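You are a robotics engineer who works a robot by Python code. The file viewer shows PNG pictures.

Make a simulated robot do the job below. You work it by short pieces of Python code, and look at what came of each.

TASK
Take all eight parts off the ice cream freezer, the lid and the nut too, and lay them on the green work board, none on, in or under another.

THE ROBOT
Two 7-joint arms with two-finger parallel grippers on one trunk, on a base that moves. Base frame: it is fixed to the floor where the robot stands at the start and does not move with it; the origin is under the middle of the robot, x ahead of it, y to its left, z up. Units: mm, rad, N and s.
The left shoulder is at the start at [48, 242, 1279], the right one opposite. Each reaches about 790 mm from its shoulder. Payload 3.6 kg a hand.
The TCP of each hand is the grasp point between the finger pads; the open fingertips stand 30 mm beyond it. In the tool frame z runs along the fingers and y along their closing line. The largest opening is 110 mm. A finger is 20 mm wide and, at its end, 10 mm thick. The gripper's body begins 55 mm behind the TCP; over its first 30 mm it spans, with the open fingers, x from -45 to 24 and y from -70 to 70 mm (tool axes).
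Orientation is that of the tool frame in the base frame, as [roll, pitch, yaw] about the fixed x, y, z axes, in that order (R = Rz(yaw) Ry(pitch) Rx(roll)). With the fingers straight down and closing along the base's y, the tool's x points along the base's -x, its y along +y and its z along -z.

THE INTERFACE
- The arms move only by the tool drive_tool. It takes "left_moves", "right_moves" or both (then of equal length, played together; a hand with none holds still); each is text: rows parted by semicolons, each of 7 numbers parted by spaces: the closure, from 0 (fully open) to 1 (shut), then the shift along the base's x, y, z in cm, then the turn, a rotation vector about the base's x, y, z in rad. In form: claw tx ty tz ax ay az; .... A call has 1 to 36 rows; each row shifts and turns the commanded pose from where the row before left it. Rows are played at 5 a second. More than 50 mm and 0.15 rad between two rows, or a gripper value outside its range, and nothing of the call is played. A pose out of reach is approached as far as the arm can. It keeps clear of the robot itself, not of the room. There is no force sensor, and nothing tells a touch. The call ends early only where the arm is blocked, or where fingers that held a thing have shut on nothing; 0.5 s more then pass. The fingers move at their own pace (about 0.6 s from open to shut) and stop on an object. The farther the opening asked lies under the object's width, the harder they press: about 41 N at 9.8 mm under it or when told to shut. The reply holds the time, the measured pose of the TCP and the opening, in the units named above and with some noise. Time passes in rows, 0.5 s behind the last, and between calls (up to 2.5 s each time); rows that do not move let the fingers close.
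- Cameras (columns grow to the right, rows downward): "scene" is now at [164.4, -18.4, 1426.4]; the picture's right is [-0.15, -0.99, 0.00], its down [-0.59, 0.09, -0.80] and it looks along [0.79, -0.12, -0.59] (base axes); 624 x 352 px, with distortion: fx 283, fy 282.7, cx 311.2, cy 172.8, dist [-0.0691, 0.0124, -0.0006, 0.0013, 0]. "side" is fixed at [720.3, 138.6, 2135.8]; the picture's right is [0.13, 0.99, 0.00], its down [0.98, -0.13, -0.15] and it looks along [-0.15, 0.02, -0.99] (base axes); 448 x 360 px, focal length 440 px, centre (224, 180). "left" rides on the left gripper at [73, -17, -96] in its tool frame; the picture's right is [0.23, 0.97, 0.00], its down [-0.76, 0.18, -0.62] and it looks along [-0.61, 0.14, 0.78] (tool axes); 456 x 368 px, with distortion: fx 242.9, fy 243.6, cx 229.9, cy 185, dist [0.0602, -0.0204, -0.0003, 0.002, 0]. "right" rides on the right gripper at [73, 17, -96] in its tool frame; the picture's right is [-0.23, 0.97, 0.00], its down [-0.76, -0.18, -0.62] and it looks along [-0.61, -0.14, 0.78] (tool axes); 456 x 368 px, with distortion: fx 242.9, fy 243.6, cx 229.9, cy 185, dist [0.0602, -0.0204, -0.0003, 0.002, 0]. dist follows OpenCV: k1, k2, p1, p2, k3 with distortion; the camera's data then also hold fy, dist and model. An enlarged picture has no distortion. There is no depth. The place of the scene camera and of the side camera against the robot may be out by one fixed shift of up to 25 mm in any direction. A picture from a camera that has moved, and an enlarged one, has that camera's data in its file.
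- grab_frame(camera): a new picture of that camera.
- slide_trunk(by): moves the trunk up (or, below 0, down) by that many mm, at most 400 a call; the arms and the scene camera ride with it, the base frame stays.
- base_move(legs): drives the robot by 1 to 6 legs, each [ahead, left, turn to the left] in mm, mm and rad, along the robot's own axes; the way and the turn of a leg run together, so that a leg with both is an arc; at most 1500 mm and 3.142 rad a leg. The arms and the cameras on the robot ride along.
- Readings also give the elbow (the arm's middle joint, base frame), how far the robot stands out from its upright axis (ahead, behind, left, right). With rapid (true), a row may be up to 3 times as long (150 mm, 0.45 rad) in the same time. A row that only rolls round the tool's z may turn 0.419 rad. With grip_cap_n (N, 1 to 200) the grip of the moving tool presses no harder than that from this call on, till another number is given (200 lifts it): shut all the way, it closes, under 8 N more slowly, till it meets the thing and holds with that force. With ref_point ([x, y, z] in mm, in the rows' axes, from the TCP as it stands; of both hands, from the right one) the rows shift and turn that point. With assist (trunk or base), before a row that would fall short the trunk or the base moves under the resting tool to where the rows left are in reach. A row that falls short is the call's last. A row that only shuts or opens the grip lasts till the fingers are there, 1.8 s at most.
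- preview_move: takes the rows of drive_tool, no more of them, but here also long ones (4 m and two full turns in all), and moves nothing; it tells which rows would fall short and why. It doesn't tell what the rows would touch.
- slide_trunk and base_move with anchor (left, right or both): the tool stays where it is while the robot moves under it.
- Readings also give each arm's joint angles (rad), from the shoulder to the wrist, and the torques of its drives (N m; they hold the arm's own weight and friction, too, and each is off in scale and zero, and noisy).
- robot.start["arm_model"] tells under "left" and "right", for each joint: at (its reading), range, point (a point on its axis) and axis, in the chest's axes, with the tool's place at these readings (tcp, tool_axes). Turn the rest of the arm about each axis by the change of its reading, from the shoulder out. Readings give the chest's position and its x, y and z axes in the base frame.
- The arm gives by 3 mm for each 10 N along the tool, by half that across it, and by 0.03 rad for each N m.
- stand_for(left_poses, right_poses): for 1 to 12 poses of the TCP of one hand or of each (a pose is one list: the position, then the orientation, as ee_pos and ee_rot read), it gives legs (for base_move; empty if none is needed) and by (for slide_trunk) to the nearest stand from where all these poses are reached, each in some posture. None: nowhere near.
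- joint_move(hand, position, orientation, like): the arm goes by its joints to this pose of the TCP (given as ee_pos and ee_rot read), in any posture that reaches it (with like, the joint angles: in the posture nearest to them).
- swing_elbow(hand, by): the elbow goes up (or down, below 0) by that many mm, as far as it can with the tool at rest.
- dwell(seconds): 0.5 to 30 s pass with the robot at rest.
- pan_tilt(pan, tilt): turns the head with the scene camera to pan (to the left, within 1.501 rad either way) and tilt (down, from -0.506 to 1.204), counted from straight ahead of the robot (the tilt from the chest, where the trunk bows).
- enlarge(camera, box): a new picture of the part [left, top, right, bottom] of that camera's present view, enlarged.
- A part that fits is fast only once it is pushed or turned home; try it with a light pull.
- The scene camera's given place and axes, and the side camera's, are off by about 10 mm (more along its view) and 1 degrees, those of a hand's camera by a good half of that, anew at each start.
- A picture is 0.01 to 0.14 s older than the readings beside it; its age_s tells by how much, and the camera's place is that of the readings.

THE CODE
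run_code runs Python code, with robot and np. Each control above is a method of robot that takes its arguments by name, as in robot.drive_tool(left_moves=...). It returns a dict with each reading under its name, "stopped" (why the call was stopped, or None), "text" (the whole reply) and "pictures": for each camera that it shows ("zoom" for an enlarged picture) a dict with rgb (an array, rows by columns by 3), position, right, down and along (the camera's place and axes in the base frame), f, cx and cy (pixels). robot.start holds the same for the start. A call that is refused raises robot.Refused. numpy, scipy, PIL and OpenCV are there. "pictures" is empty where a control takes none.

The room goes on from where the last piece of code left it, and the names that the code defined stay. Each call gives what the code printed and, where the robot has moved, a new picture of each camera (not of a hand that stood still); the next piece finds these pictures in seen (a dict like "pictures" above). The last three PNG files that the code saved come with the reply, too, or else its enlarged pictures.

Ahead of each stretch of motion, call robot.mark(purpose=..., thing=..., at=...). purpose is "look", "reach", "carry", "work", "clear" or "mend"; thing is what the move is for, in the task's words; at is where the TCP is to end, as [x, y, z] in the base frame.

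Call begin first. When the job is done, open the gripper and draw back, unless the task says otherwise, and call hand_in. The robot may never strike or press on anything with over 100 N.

Request:
begin()

```text
The code runs in /workdir/runs/start0.
clock: 0.0
left_ee_pos: [371.1, 180.4, 1408.2]
left_ee_rot: [-3.139, 0.0, -3.138]
left_finger_gap: 110.0
left_joint angles: [2.616, 0.613, -1.84, 1.609, -1.651, 2.354, -3.011]
left_joint torques: [7.56, -3.72, 4.83, -3.3, -0.15, -0.08, 0.09]
left_elbow: [206.0, 397.9, 1497.4]
right_ee_pos: [384.9, -146.2, 1401.8]
right_ee_rot: [3.14, -0.002, 3.14]
right_finger_gap: 109.9
right_joint angles: [2.494, 0.532, -1.71, 1.552, -1.737, 2.388, -2.958]
right_joint torques: [11.46, -0.73, 4.45, -3.34, 0.03, 0.02, -0.08]
right_elbow: [238.4, -374.9, 1489.0]
trunk travel left (down, up): [-393.0, 370.0]
robot x, y, heading: [2.8, -1.3, 0.0]
stands out: [438.0, 270.0, 471.0, 444.0]
chest position: [28.8, -0.9, 1279.6]
chest axes: [[0.997, 0.0, -0.0774], [0.0, 1.0, 0.0], [0.0774, 0.0, 0.997]]
head pan, tilt: [-0.155, 0.637]
at 0 s; pictures: scene, right, left, side
```

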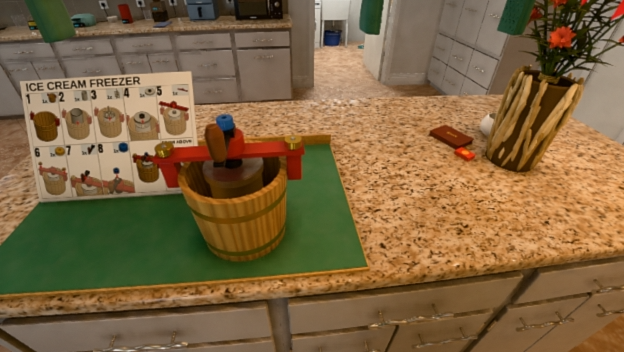

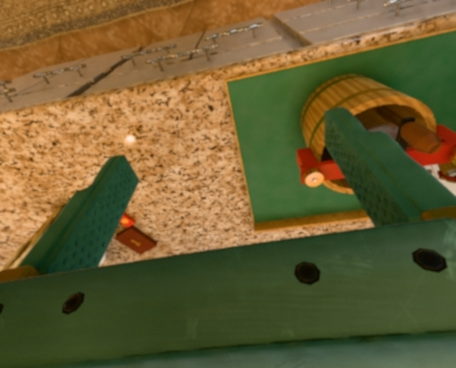

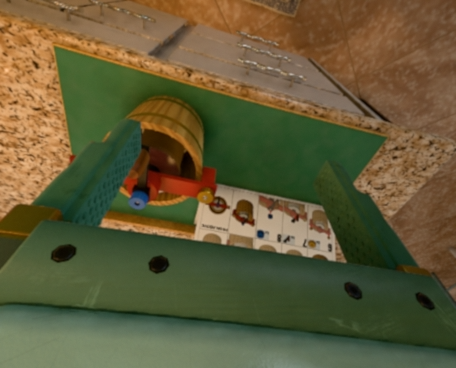

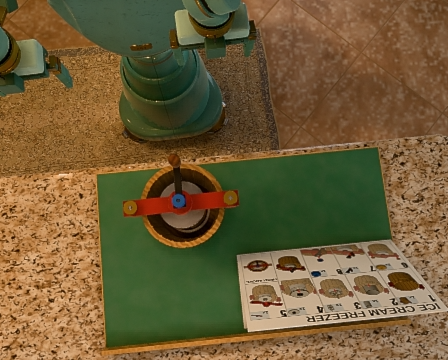

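```python
print(robot.start.keys())
for k,v in robot.start['pictures'].items(): print(k,{a:b for a,b in v.items() if a!='rgb'})
print(robot.start['arm_model'])
from PIL import Image
def zoom(cam,box,name):
    r=robot.enlarge(camera=cam,box=box)
    p=r['pictures']['zoom']
    Image.fromarray(p['rgb']).save(name)
    print(p['rgb'].shape,{a:b for a,b in p.items() if a!='rgb'})
    return p
z1=zoom('scene',[15,65,205,205],'z1.png')
z2=zoom('scene',[140,100,320,270],'z2.png')
z3=zoom('side',[110,135,250,265],'z3.png')
```

```text
dict_keys(['stopped', 'text', 'clock', 'left_ee_pos', 'left_ee_rot', 'left_finger_gap', 'left_joint angles', 'left_joint torques', 'left_elbow', 'right_ee_pos', 'right_ee_rot', 'right_finger_gap', 'right_joint angles', 'right_joint torques', 'right_elbow', 'trunk travel left (down, up)', 'robot x, y, heading', 'stands out', 'chest position', 'chest axes', 'head pan, tilt', 'pictures', 'arm_model'])
scene {'position': array([ 164.4,  -18.4, 1426.4]), 'right': array([-1.544e-01, -9.880e-01,  1.000e-04]), 'down': array([-0.5879,  0.0918, -0.8037]), 'along': array([ 0.7941, -0.1242, -0.595 ]), 'f': 283.0, 'cx': 311.2, 'cy': 172.8, 'fy': 282.7, 'dist': array([-0.0691,  0.0124, -0.0006,  0.0013,  0.    ]), 'model': 'radial', 'age_s': 0.033}
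right {'position': array([ 311.7, -130.7, 1496.8]), 'right': array([2.279e-01, 9.737e-01, 4.000e-04]), 'down': array([ 0.7614, -0.1785,  0.6232]), 'along': array([ 0.6069, -0.1417, -0.782 ]), 'f': 242.9, 'cx': 229.9, 'cy': 185.0, 'fy': 243.6, 'dist': array([ 0.0602, -0.0204, -0.0003,  0.002 ,  0.    ]), 'model': 'radial', 'age_s': 0.047}
left {'position': array([ 296.8,  163.3, 1504.8]), 'right': array([-0.2303,  0.9731, -0.0028]), 'down': array([0.7615, 0.182 , 0.6222]), 'along': array([ 0.6059,  0.1411, -0.7829]), 'f': 242.9, 'cx': 229.9, 'cy': 185.0, 'fy': 243.6, 'dist': array([ 0.0602, -0.0204, -0.0003,  0.002 ,  0.    ]), 'model': 'radial', 'age_s': 0.04}
side {'position': array([ 720.3,  138.6, 2135.8]), 'right': array([0.1334, 0.9911, 0.    ]), 'down': array([ 0.9803, -0.1319, -0.1473]), 'along': array([-0.146 ,  0.0196, -0.9891]), 'f': 439.8, 'cx': 224.0, 'cy': 180.0, 'age_s': 0.039}
{'left': {'at': [2.61695, 0.61244, -1.8394, 1.60937, -1.65126, 2.35393, -3.00999], 'range': [[-1.15192, 2.96706], [-0.40143, 2.56563], [-2.56563, 2.56563], [0.03491, 2.51327], [-2.86234, 2.86234], [-2.86234, 2.86234], [-3.00197, 3.00197]], 'point': [[19.4, 173.7, 0.2], [19.4, 241.7, 0.2], [57.8, 295.5, 66.5], [162.0, 398.1, 231.3], [219.8, 339.2, 281.8], [316.0, 180.5, 344.4], [320.2, 180.4, 289.5]], 'axis': [[0.0, -1.0, 0.0], [-0.8657, 0.0, 0.5006], [-0.4096, -0.5749, -0.7083], [0.7583, 0.2172, -0.6147], [-0.491, 0.8105, -0.3194], [0.0718, 0.8598, 0.5055], [-0.0773, 0.002, 0.997]], 'slides': [False, False, False, False, False, False, False], 'tcp': [330.6, 180.1, 154.9], 'tool_axes': [[-0.997, -0.0036, -0.0773], [-0.0034, 1.0, -0.0022], [0.0773, -0.002, -0.997]]}, 'right': {'at': [2.49408, 0.53233, -1.70972, 1.5523, -1.73678, 2.38709, -2.95921], 'range': [[-1.15192, 2.96706], [-0.40143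, 2.56563], [-2.56563, 2.56563], [0.03491, 2.51327], [-2.86234, 2.86234], [-2.86234, 2.86234], [-3.00197, 3.00197]], 'point': [[19.4, -173.7, 0.2], [19.4, -241.7, 0.2], [68.1, -289.2, 64.6], [193.6, -375.2, 224.0], [247.5, -312.7, 274.3], [330.3, -147.5, 338.9], [334.6, -147.4, 284.1]], 'axis': [[0.0, -1.0, 0.0], [0.7978, 0.0, -0.6029], [0.5195, -0.5076, 0.6874], [-0.7478, 0.1192, 0.6531], [0.423, 0.8438, 0.3303], [-0.1185, 0.8519, -0.5102], [0.0768, 0.0007, -0.997]], 'slides': [False, False, False, False, False, False, False], 'tcp': [344.9, -147.3, 149.5], 'tool_axes': [[-0.997, -0.0003, -0.0768], [-0.0003, 1.0, 0.0007], [0.0768, 0.0007, -0.997]]}}
(350, 624, 3) {'position': array([ 164.4,  -18.4, 1426.4]), 'right': array([-1.544e-01, -9.880e-01,  1.000e-04]), 'down': array([-0.5879,  0.0918, -0.8037]), 'along': array([ 0.7941, -0.1242, -0.595 ]), 'f': 654.2, 'cx': 807.7, 'cy': 269.4, 'age_s': 0.033}
(350, 624, 3) {'position': array([ 164.4,  -18.4, 1426.4]), 'right': array([-1.544e-01, -9.880e-01,  1.000e-04]), 'down': array([-0.5879,  0.0918, -0.8037]), 'along': array([ 0.7941, -0.1242, -0.595 ]), 'f': 563.1, 'cx': 479.8, 'cy': 149.4, 'age_s': 0.033}
(360, 448, 3) {'position': array([ 720.3,  138.6, 2135.8]), 'right': array([0.1334, 0.9911, 0.    ]), 'down': array([ 0.9803, -0.1319, -0.1473]), 'along': array([-0.146 ,  0.0196, -0.9891]), 'f': 1217.9, 'cx': 345.8, 'cy': 124.6, 'age_s': 0.039}
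at 0 s; pictures: z1.png, z2.png, z3.png
```

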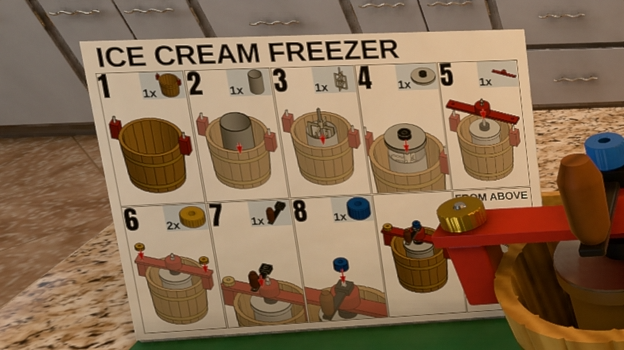

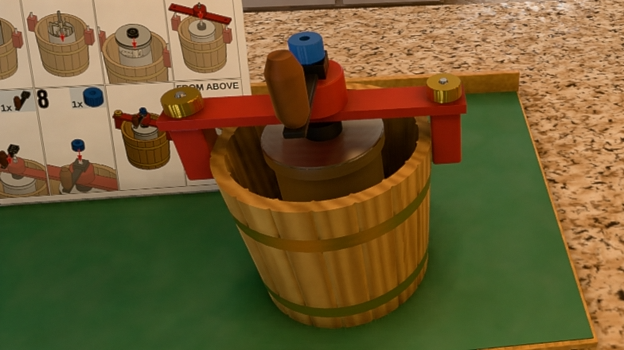

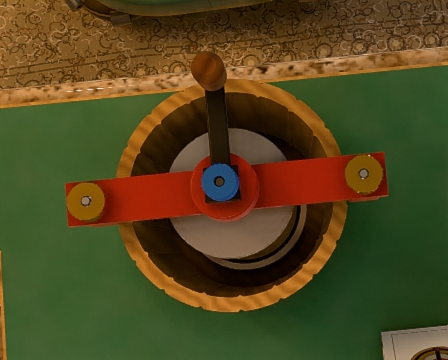

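```python
def zoom(cam,box,name,sc=2,pr=False):
    r=robot.enlarge(camera=cam,box=box)
    p=r['pictures']['zoom']
    im=Image.fromarray(p['rgb'])
    im.resize((im.width*sc,im.height*sc),Image.LANCZOS).save(name)
    if pr: print(p['rgb'].shape,{a:b for a,b in p.items() if a!='rgb'})
    return p
a=zoom('scene',[20,85,125,147],'z1.png')
a=zoom('scene',[95,82,200,144],'z2.png')
a=zoom('scene',[30,140,140,202],'z3.png')
```

```text
at 0 s; pictures: z1.png, z2.png, z3.png
```

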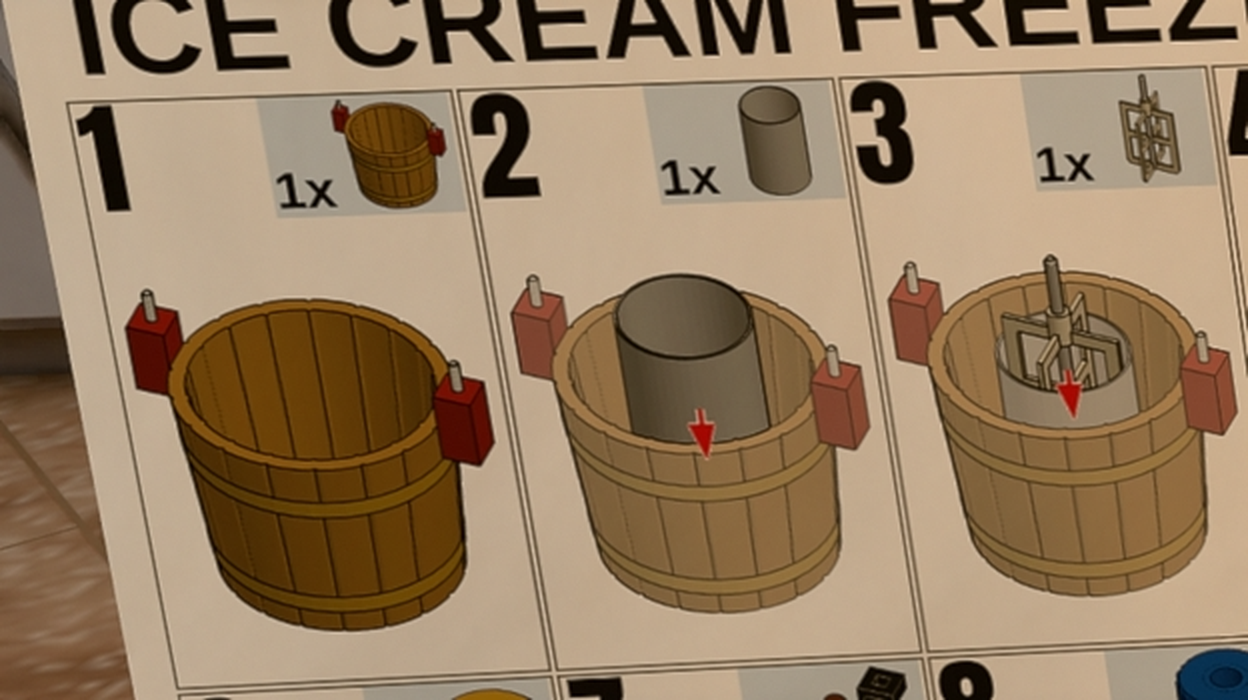

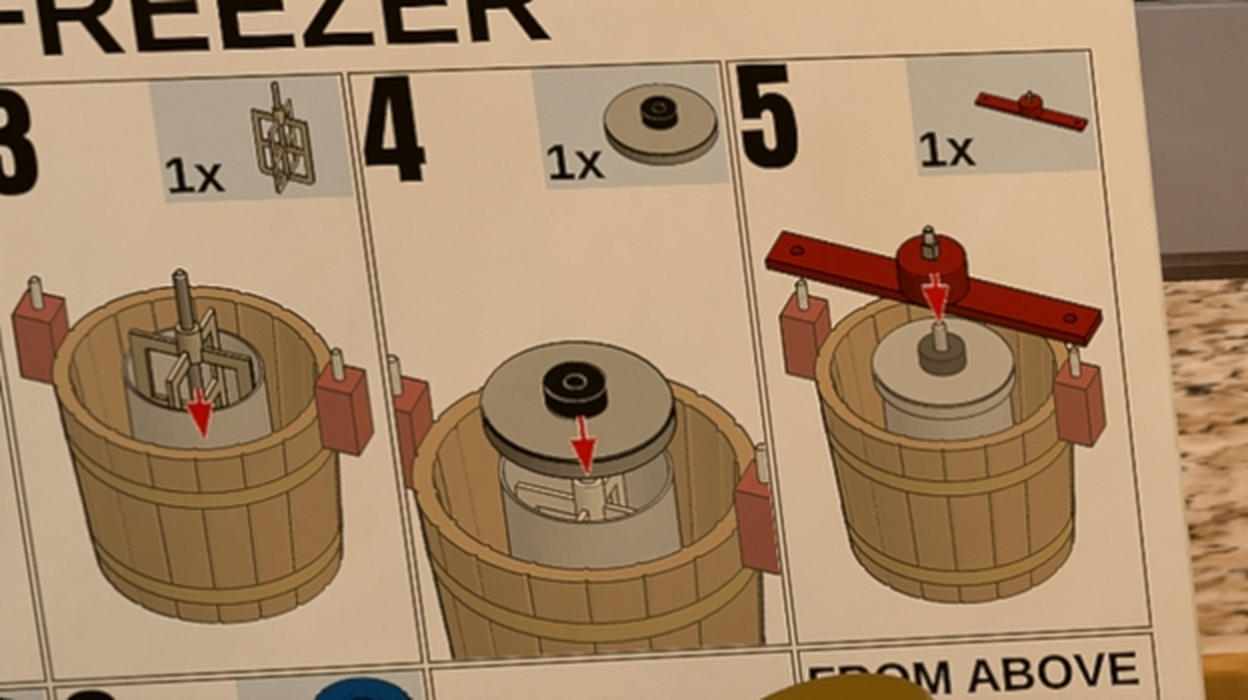

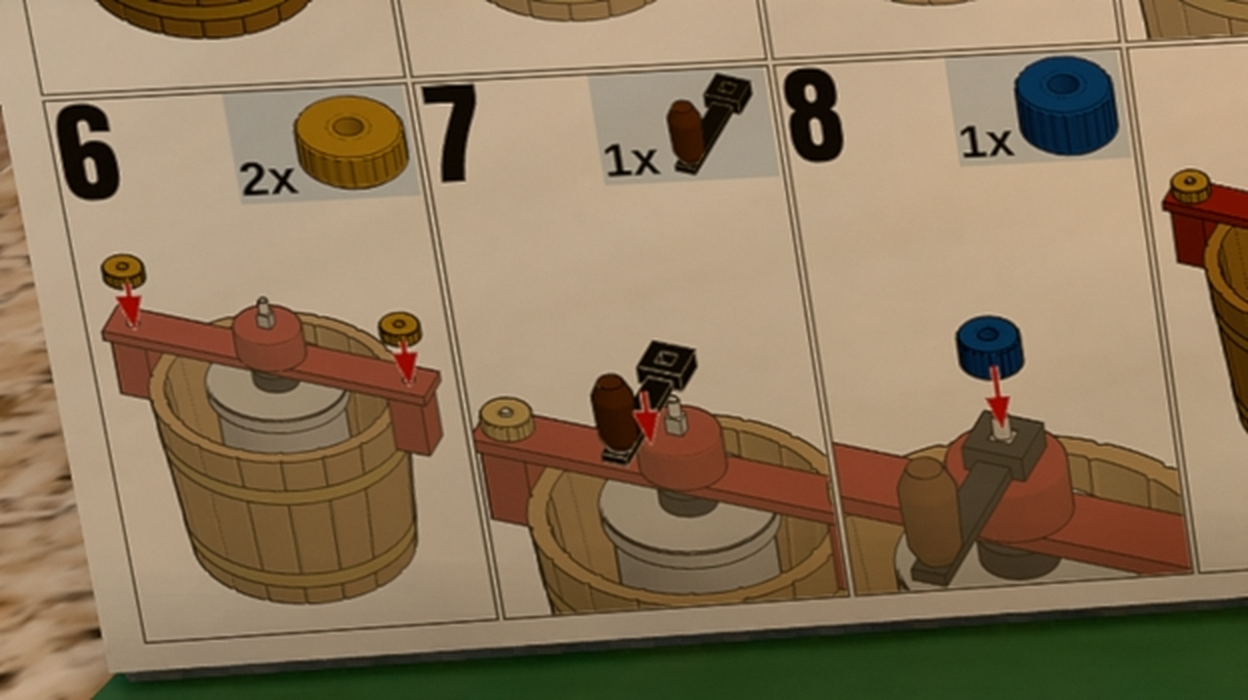

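```python
zs1=zoom('scene',[145,108,249,167],'z1.png',pr=True)
zs2=zoom('scene',[205,108,309,167],'z2.png',pr=True)
zt1=zoom('side',[115,145,245,250],'z3.png',pr=True)
```

```text
(350, 624, 3) {'position': array([ 164.4,  -18.4, 1426.4]), 'right': array([-1.544e-01, -9.880e-01,  1.000e-04]), 'down': array([-0.5879,  0.0918, -0.8037]), 'along': array([ 0.7941, -0.1242, -0.595 ]), 'f': 1623.4, 'cx': 982.0, 'cy': 382.9, 'age_s': 0.033}
(350, 624, 3) {'position': array([ 164.4,  -18.4, 1426.4]), 'right': array([-1.544e-01, -9.880e-01,  1.000e-04]), 'down': array([-0.5879,  0.0918, -0.8037]), 'along': array([ 0.7941, -0.1242, -0.595 ]), 'f': 1652.7, 'cx': 633.0, 'cy': 384.0, 'age_s': 0.033}
(360, 448, 3) {'position': array([ 720.3,  138.6, 2135.8]), 'right': array([0.1334, 0.9911, 0.    ]), 'down': array([ 0.9803, -0.1319, -0.1473]), 'along': array([-0.146 ,  0.0196, -0.9891]), 'f': 1507.8, 'cx': 374.9, 'cy': 120.0, 'age_s': 0.039}
at 0 s; pictures: z1.png, z2.png, z3.png
```

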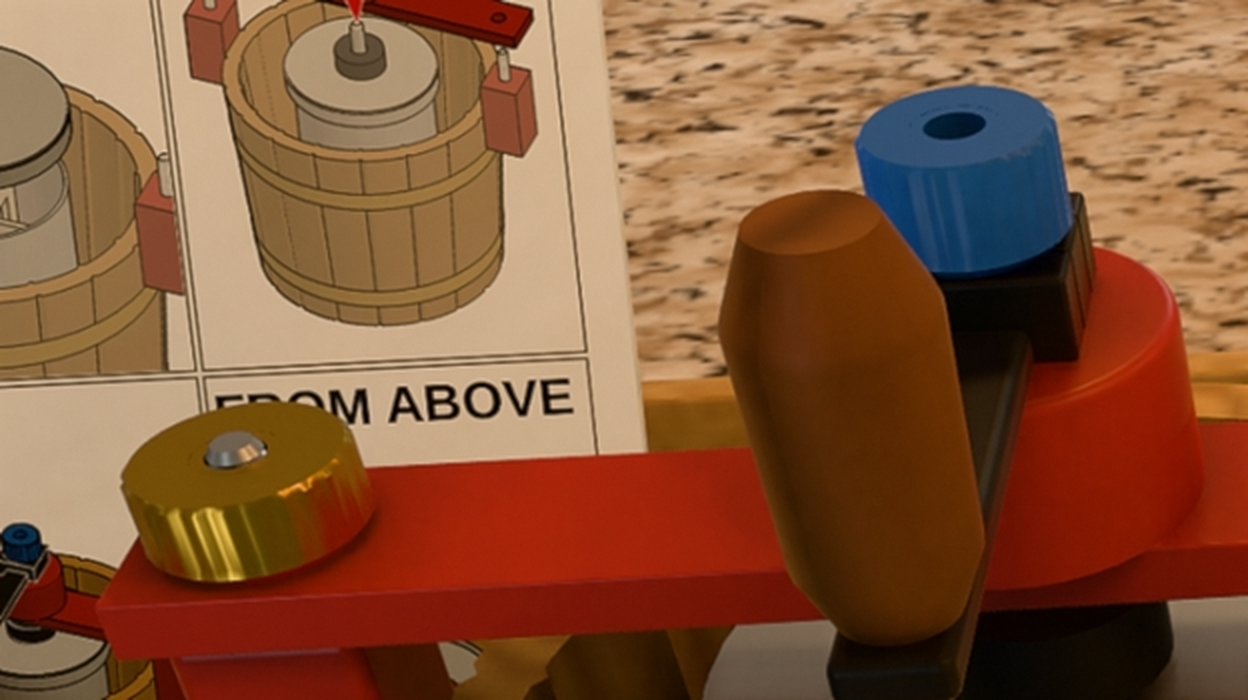

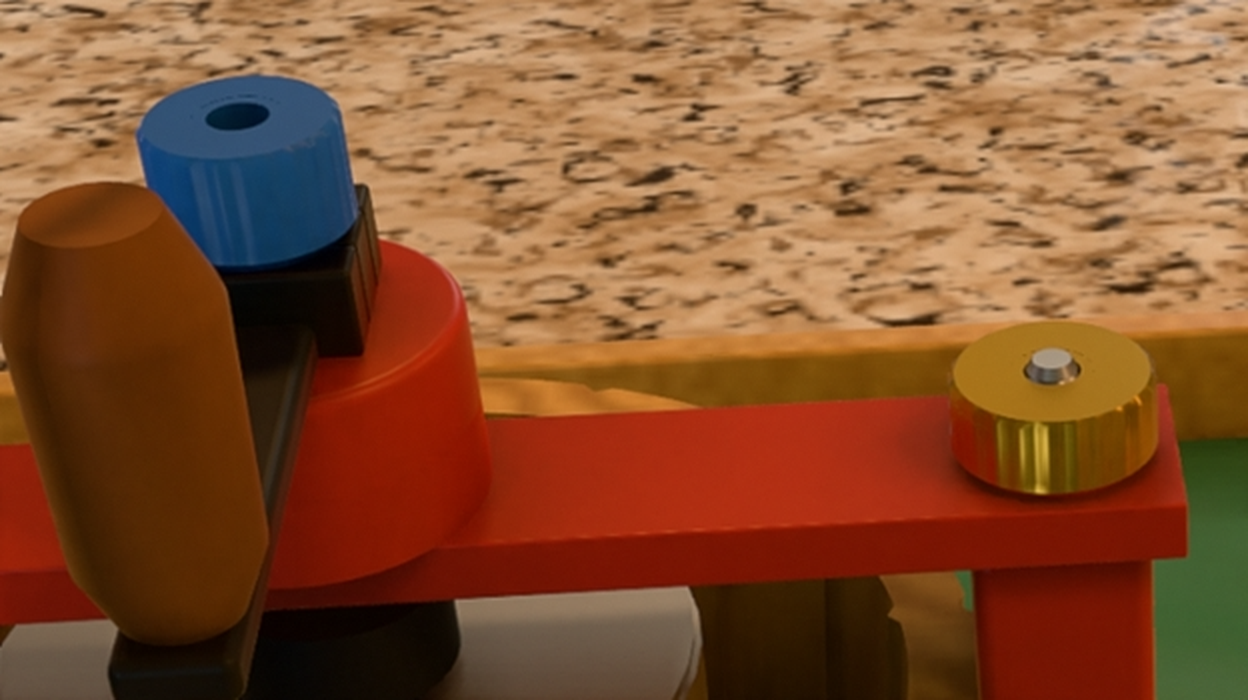

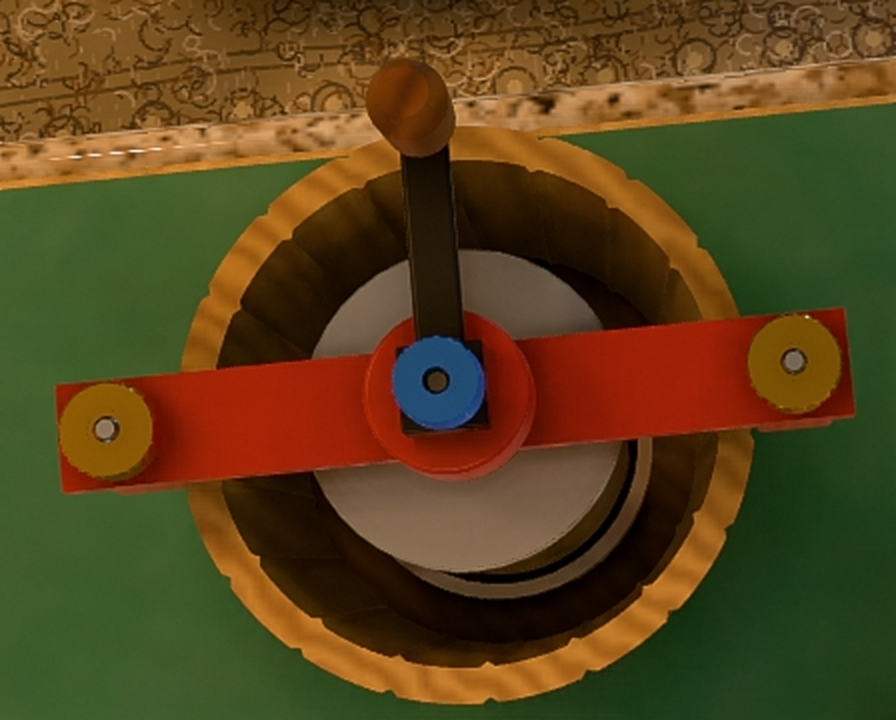

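```python
import cv2
from scipy.spatial.transform import Rotation as Rot
from scipy.optimize import least_squares
np.set_printoptions(precision=2,suppress=True,linewidth=150)
def ray(p,u,v,sc=1):
    u=(u+0.5)/sc-0.5; v=(v+0.5)/sc-0.5
    fy=p.get('fy',p['f'])
    if 'dist' in p:
        K=np.array([[p['f'],0,p['cx']],[0,fy,p['cy']],[0,0,1.]])
        x,y=cv2.undistortPoints(np.array([[[u,v]]],float),K,np.array(p['dist']))[0,0]
    else:
        x=(u-p['cx'])/p['f'];y=(v-p['cy'])/fy
    d=np.array(p['along'])+x*np.array(p['right'])+y*np.array(p['down'])
    return np.array(p['position'],float),d/np.linalg.norm(d)
def proj(p,X,sc=1):
    X=np.atleast_2d(np.array(X,float))-p['position']
    z=X@p['along'];x=X@p['right']/z;y=X@p['down']/z
    if 'dist' in p:
        k1,k2,p1,p2,k3=p['dist'];r2=x*x+y*y
        k=1+k1*r2+k2*r2**2+k3*r2**3
        x,y=x*k+2*p1*x*y+p2*(r2+2*x*x),y*k+p1*(r2+2*y*y)+2*p2*x*y
    uv=np.c_[p['f']*x+p['cx'],p.get('fy',p['f'])*y+p['cy']]
    return (uv+0.5)*sc-0.5
def tri(*rays):
    A=np.zeros((3,3));b=np.zeros(3)
    for o,d in rays:
        M=np.eye(3)-np.outer(d,d);A+=M;b+=M@o
    X=np.linalg.solve(A,b)
    return X,np.array([np.linalg.norm(np.cross(X-o,d)) for o,d in rays])
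def onz(r,z):
    o,d=r;return o+d*(z-o[2])/d[2]
print('Lstud',tri(ray(zs1,233,440,2),ray(zt1,794,360,2)))
print('Rstud',tri(ray(zs2,1051,357,2),ray(zt1,105,428,2)))
print('blue',tri(ray(zs2,237,116,2),ray(zt1,436,380,2)))
print('handle',tri(ray(zs2,91,214,2),ray(zt1,406,98,2)))
P0=robot.start['pictures']
print('board near right',tri(ray(P0['scene'],368,269),ray(P0['side'],97,174)))
zl=zoom('left',[110,140,230,236],'z1.png',pr=True)
zr=zoom('right',[285,110,456,230],'z2.png',pr=True)
zt2=zoom('side',[80,120,448,360],'z3.png',sc=3,pr=True)
```

```text
Lstud (array([ 617.87,  169.08, 1177.51]), array([3., 3.]))
Rstud (array([ 610.91,  -54.65, 1174.51]), array([0., 0.]))
blue (array([ 614.83,   57.73, 1221.53]), array([1.6, 1.6]))
handle (array([ 532.23,   61.68, 1248.08]), array([2.06, 2.06]))
board near right (array([ 479.78, -183.19,  936.09]), array([0.04, 0.04]))
(373, 456, 3) {'position': array([ 296.8,  163.3, 1504.8]), 'right': array([-0.23,  0.97, -0.  ]), 'down': array([0.76, 0.18, 0.62]), 'along': array([ 0.61,  0.14, -0.78]), 'f': 932.7, 'cx': 455.6, 'cy': 174.7, 'age_s': 0.04}
(373, 456, 3) {'position': array([ 311.7, -130.7, 1496.8]), 'right': array([0.23, 0.97, 0.  ]), 'down': array([ 0.76, -0.18,  0.62]), 'along': array([ 0.61, -0.14, -0.78]), 'f': 680.6, 'cx': -152.9, 'cy': 227.4, 'age_s': 0.047}
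(360, 448, 3) {'position': array([ 720.3,  138.6, 2135.8]), 'right': array([0.13, 0.99, 0.  ]), 'down': array([ 0.98, -0.13, -0.15]), 'along': array([-0.15,  0.02, -0.99]), 'f': 535.4, 'cx': 175.3, 'cy': 140.9, 'age_s': 0.039}
at 0 s; pictures: z1.png, z2.png, z3.png
```

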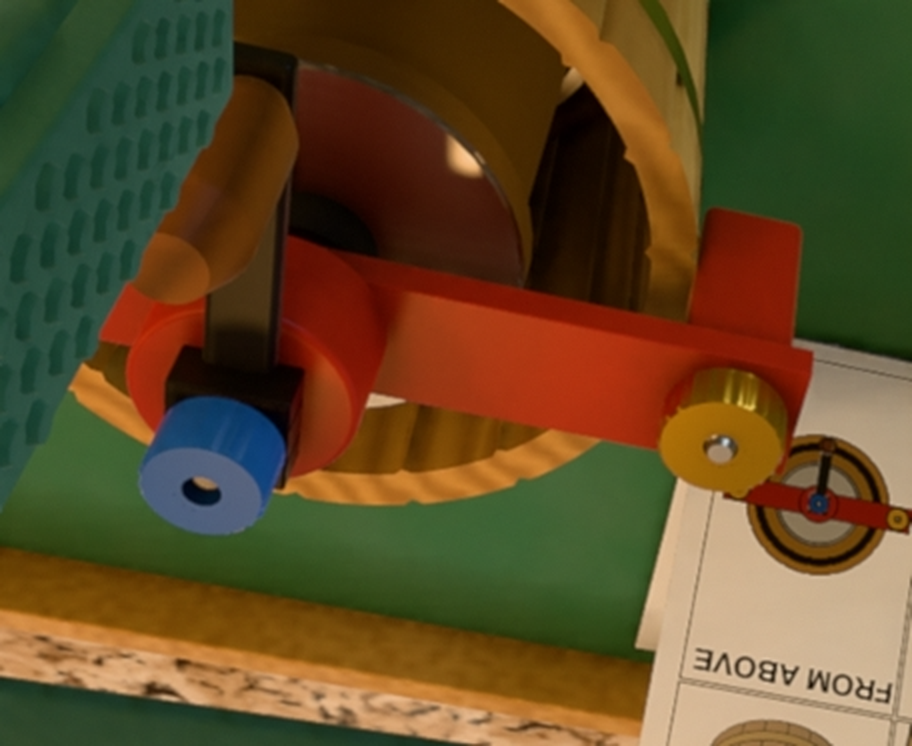

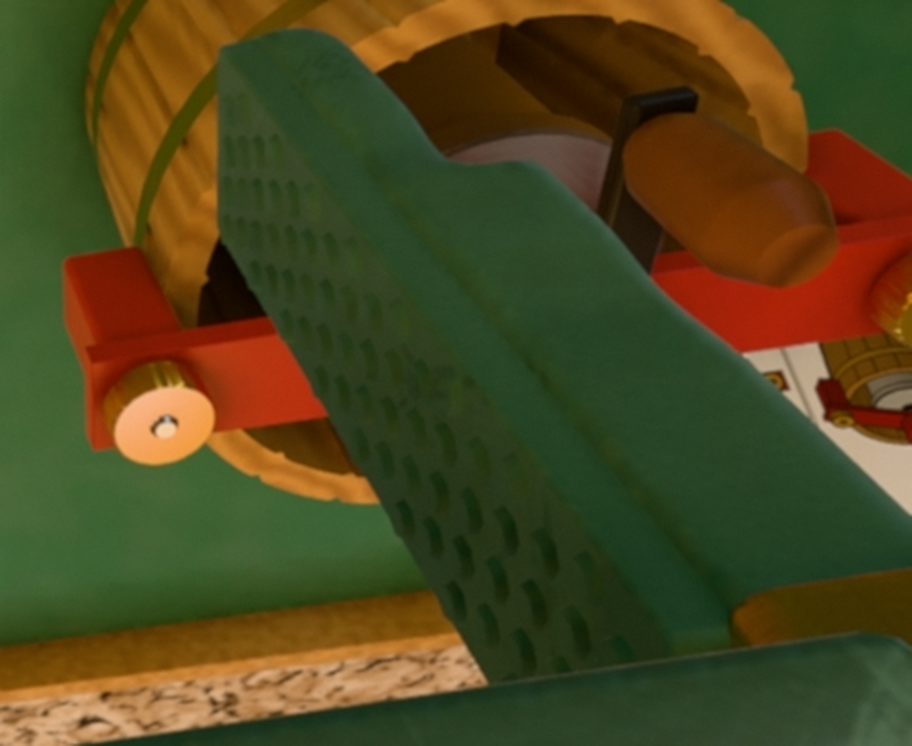

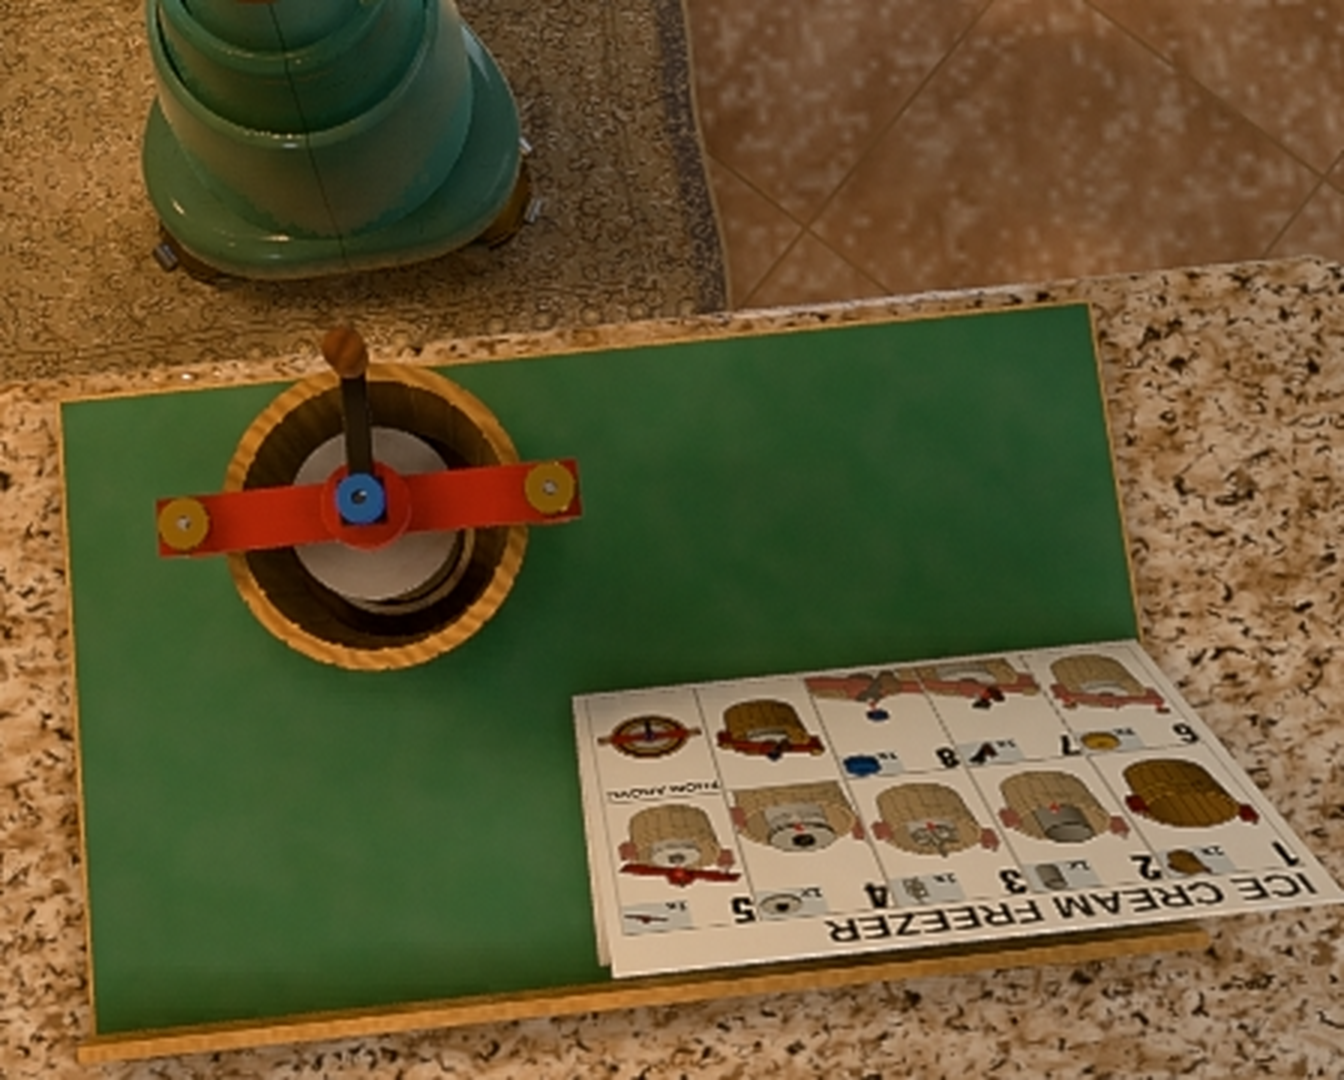

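```python
def multi(items,name,sc=1):
    ps=[];ims=[]
    for cam,box in items:
        p=robot.enlarge(camera=cam,box=box)['pictures']['zoom'];ps.append(p)
        ims.append(p['rgb'])
    W=640;H=380
    n=len(ims);can=np.zeros((H*((n+1)//2),W*2,3),np.uint8)
    for i,im in enumerate(ims):
        can[(i//2)*H:(i//2)*H+im.shape[0],(i%2)*W:(i%2)*W+im.shape[1]]=im
    Image.fromarray(can).save(name)
    return ps
cA=multi([('scene',[316,240,420,298]),('side',[60,144,135,204]),('left',[16,15,92,76]),('right',[189,50,265,111])],'z1.png')
cB=multi([('scene',[278,110,382,168]),('side',[66,299,141,359]),('left',[347,107,423,168]),('right',[217,195,293,256])],'z2.png')
cC=multi([('scene',[140,45,244,103]),('side',[210,299,285,359]),('scene',[0,172,104,230]),('side',[342,120,448,260])],'z3.png')
```

```text
at 0 s; pictures: z1.png, z2.png, z3.png
```

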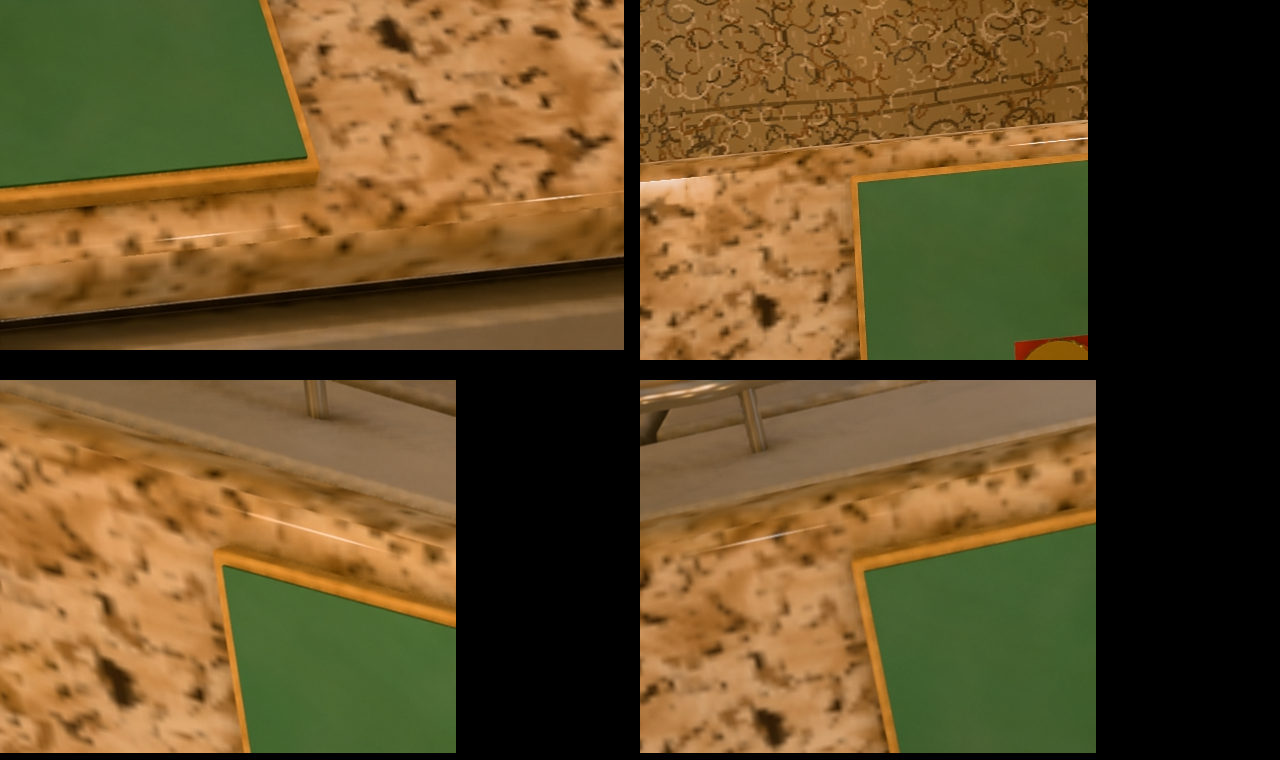

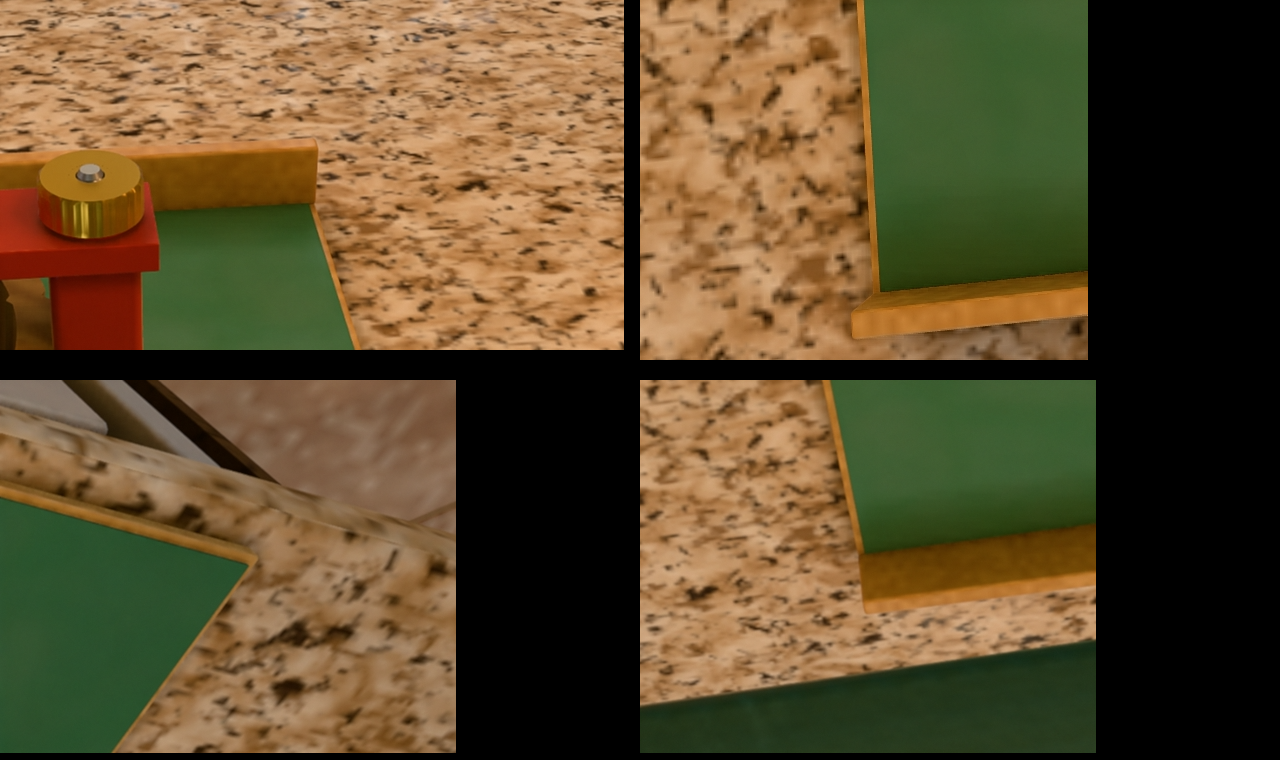

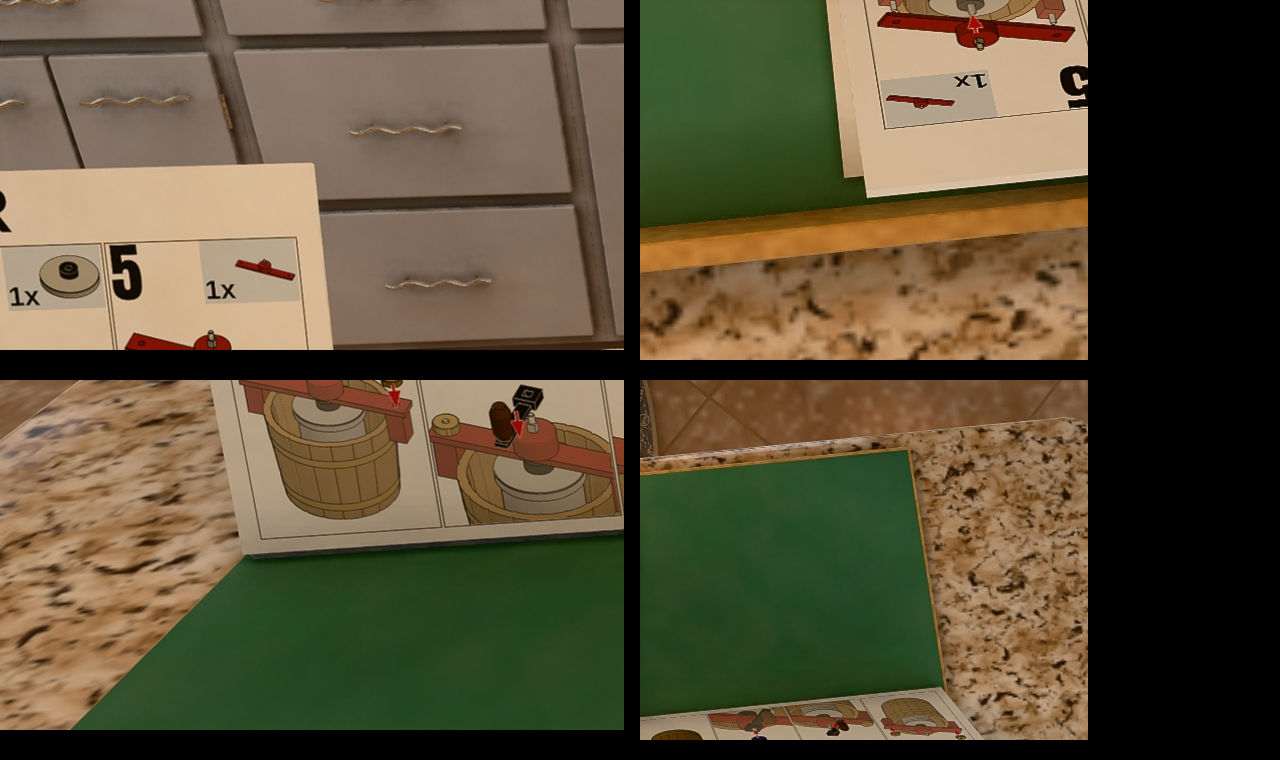

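```python
OBS=[]
def ob(name,cam,p,u,v,sc=1,sig=1.5):
    OBS.append((name,cam,{k:x for k,x in p.items() if k!='rgb'},(u+0.5)/sc-0.5,(v+0.5)/sc-0.5,sig))
ob('Ls','scene',zs1,233,440,2);ob('Ls','side',zt1,794,360,2);ob('Ls','left',zl,721,451,2)
ob('Rs','scene',zs2,1051,357,2);ob('Rs','side',zt1,105,428,2);ob('Rs','right',zr,165,429,2)
ob('blue','scene',zs2,237,116,2);ob('blue','side',zt1,436,380,2);ob('blue','left',zl,202,490,2)
ob('han','scene',zs2,91,214,2);ob('han','side',zt1,405,98,2,3);ob('han','left',zl,170,268,2,3);ob('han','right',zr,799,255,2,3)
ob('NR','scene',cA[0],307,156);ob('NR','side',cA[1],858-640,183);ob('NR','left',cA[2],223,566-380);ob('NR','right',cA[3],864-640,572-380)
ob('FR','scene',cB[0],310,205);ob('FR','side',cB[1],880-640,292);ob('FR','right',cB[3],864-640,553-380)
ob('NL','left',cB[2],249,565-380);ob('NL','side',cC[3],908-640,450-380)
ob('cardTR','scene',cC[0],313,164);ob('cardTR','side',cC[1],867-640,195,1,3)
ob('cardBL','scene',cC[2],245,554-380,1,3);ob('cardBL','side',cC[3],943-640,688-380,1,3)
CAMS=['scene','side','left','right']
CORR={c:np.zeros(6) for c in CAMS}
def fix(p,cam,corr=None):
    c=CORR[cam] if corr is None else corr
    R=np.c_[p['right'],p['down'],p['along']]
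    q=dict(p);q['position']=np.array(p['position'])+R@c[:3]
    R2=R@Rot.from_rotvec(c[3:]).as_matrix()
    q['right'],q['down'],q['along']=R2.T
    return q
PRI={'scene':[12,12,15,.012,.012,.012],'side':[15,15,18,.012,.012,.012],'left':[3,3,4,.007,.007,.007],'right':[3,3,4,.007,.007,.007]}
PT={}
EXTRA=[]
def bundle(pr=True):
    names=sorted({o[0] for o in OBS})
    X0=[PT[n] if n in PT else tri(*[ray(fix(o[2],o[1]),o[3],o[4]) for o in OBS if o[0]==n])[0] for n in names]
    def res(x):
        C={c:x[6*i:6*i+6] for i,c in enumerate(CAMS)};P={n:x[24+3*i:27+3*i] for i,n in enumerate(names)}
        r=[]
        for n,cam,p,u,v,s in OBS: r+=list((proj(fix(p,cam,C[cam]),P[n])[0]-[u,v])/s)
        for c in CAMS: r+=list(C[c]/PRI[c])
        r+=[(P['Ls'][2]-P['Rs'][2])/.3,(P['NR'][2]-P['FR'][2])/.5,(P['NR'][2]-P['NL'][2])/.5]
        r+=list(((P['Ls']+P['Rs'])/2-P['blue'])[:2]/.5)
        for e in EXTRA: r+=list(e(C,P))
        return np.array(r)
    s=least_squares(res,np.r_[np.concatenate([CORR[c] for c in CAMS]),np.concatenate(X0)],x_scale='jac')
    cov=np.linalg.inv(s.jac.T@s.jac);sd=np.sqrt(np.diag(cov))
    for i,c in enumerate(CAMS):
        CORR[c]=s.x[6*i:6*i+6]
        if pr: print(c,CORR[c][:3],np.degrees(CORR[c][3:]))
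    for i,n in enumerate(names):
        PT[n]=s.x[24+3*i:27+3*i]
        if pr: print(n,PT[n],sd[24+3*i:27+3*i])
    print('cost',s.cost,'big',[(OBS[i][0],OBS[i][1],s.fun[2*i:2*i+2]) for i in range(len(OBS)) if np.abs(s.fun[2*i:2*i+2]).max()>2])
bundle()
```

```text
scene [-5.87 14.01  2.58] [-0.8  -0.19 -0.56]
side [ 14.62  -8.18 -10.89] [ 0.07  0.01 -0.06]
left [-1.53 -0.25 -4.19] [ 0.09 -0.26  0.25]
right [1.21 0.46 3.55] [-0.13 -0.03  0.03]
FR [ 939.3  -191.36  925.54] [10.38  5.34  9.63]
Ls [ 609.69  183.13 1155.47] [5.15 3.51 5.74]
NL [498.51 625.05 925.51] [ 4.97 10.11  9.61]
NR [ 470.81 -174.96  925.51] [4.02 4.38 9.61]
Rs [ 602.02  -45.11 1155.44] [4.96 3.   5.74]
blue [ 605.87   69.14 1201.61] [5.   2.81 5.18]
cardBL [759.98 611.67 931.77] [8.63 9.98 9.78]
cardTR [ 896.9   180.85 1194.71] [9.09 4.1  5.65]
han [ 520.58   72.43 1230.84] [4.01 2.67 4.78]
cost 5.3187958735744765 big []
at 0 s; pictures: none, as the robot has not moved
```

```python
def circ(c,r,z,n=72):
    a=np.linspace(0,2*np.pi,n+1);return np.c_[c[0]+r*np.cos(a),c[1]+r*np.sin(a),np.full(n+1,z)]
def over(p,cam,curves,name,sc=2):
    im=np.array(Image.fromarray(p['rgb']).resize((p['rgb'].shape[1]*sc,p['rgb'].shape[0]*sc),Image.LANCZOS))
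    q=fix(p,cam)
    for cv in curves:
        uv=proj(q,cv,sc)
        if len(uv)==1: cv2.drawMarker(im,tuple(np.round(uv[0]).astype(int).tolist()),(0,255,255),cv2.MARKER_CROSS,12,1)
        else: cv2.polylines(im,[np.round(uv*16).astype(np.int32)],False,(0,255,255),1,cv2.LINE_AA,4)
    Image.fromarray(im).save(name)
def onaxis(p,cam,u,v,sc,c,r):
    # the point where a pixel's ray first meets the upright cylinder (c, r)
    o,d=ray(fix(p,cam),u,v,sc);e=o[:2]-np.array(c[:2]);a=d[:2]@d[:2];b=2*e@d[:2];cc=e@e-r*r
    t=(-b-np.sqrt(max(b*b-4*a*cc,0)))/(2*a);return o+t*d
def at(p,cam,u,v,z,sc=2): return onz(ray(fix(p,cam),u,v,sc),z)
C=PT['blue']
print('blue r',[np.linalg.norm(at(zt1,'side',u,v,1201)[:2]-C[:2]) for u,v in[(391,380),(482,380),(436,335)]])
print('blue bottom',onaxis(zs2,'scene',250,268,2,C,14.2))
print('brass r',[np.linalg.norm(at(zt1,'side',u,v,1153)[:2]-PT['Ls'][:2]) for u,v in[(748,361),(841,361),(794,314)]])
print('brass top, bottom',onaxis(zs2,'scene',1055,421,2,PT['Rs'],15.3),onaxis(zs2,'scene',1055,495,2,PT['Rs'],15.3))
print('hub r',[np.linalg.norm(at(zt1,'side',u,v,1168)[:2]-C[:2]) for u,v in[(363,392),(526,392)]])
print('hub top,bottom',onaxis(zs2,'scene',330,396,2,C,26.5),onaxis(zs2,'scene',330,582,2,C,26.5))
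print('bar corners',[at(zt1,'side',u,v,1140) for u,v in[(56,385),(62,493),(846,308),(856,415)]])
print('lid r',[np.linalg.norm(at(zt1,'side',u,v,1110)[:2]-C[:2]) for u,v in[(470,250),(470,572),(318,480),(605,330)]])
print('tub r',[np.linalg.norm(at(zt1,'side',u,v,1100)[:2]-C[:2]) for u,v in[(480,127),(470,703),(480,160),(470,668)]])
z2=zoom('scene',[140,100,320,270],'z2.png')
cur=[circ(C,14.2,1201.6),circ(C,14.2,1183),circ(C,26.5,1168),circ(C,55,1110),circ(C,100,1100),circ(C,88,1100),circ(C,82,925),circ(PT['Rs'],15.3,1153),circ(PT['Rs'],15.3,1140)]
over(z2,'scene',cur,'z1.png');over(zt1,'side',cur,'z3.png')
```

```text
blue r [np.float64(14.320529118168576), np.float64(14.369492017859969), np.float64(14.314791599652583)]
blue bottom [ 591.67   68.98 1184.93]
brass r [np.float64(15.279565761952854), np.float64(15.559357016022163), np.float64(15.707361895978547)]
brass top, bottom [ 586.76  -44.09 1153.24] [ 586.79  -43.66 1140.07]
hub r [np.float64(27.32194645875296), np.float64(25.836591441309483)]
hub top,bottom [ 581.14   59.61 1169.37] [ 579.79   64.47 1138.76]
bar corners [array([ 583.53,  -63.02, 1140.  ]), array([ 619.83,  -64.6 , 1140.  ]), array([ 592.83,  203.26, 1140.  ]), array([ 629.06,  201.63, 1140.  ])]
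lid r [np.float64(54.85941202297305), np.float64(56.66131837297483), np.float64(55.65191465856747), np.float64(55.558474599582546)]
tub r [np.float64(100.29898430278404), np.float64(100.97614202467027), np.float64(88.47458447641876), np.float64(89.07449087153658)]
at 0 s; pictures: z2.png, z1.png, z3.png
```

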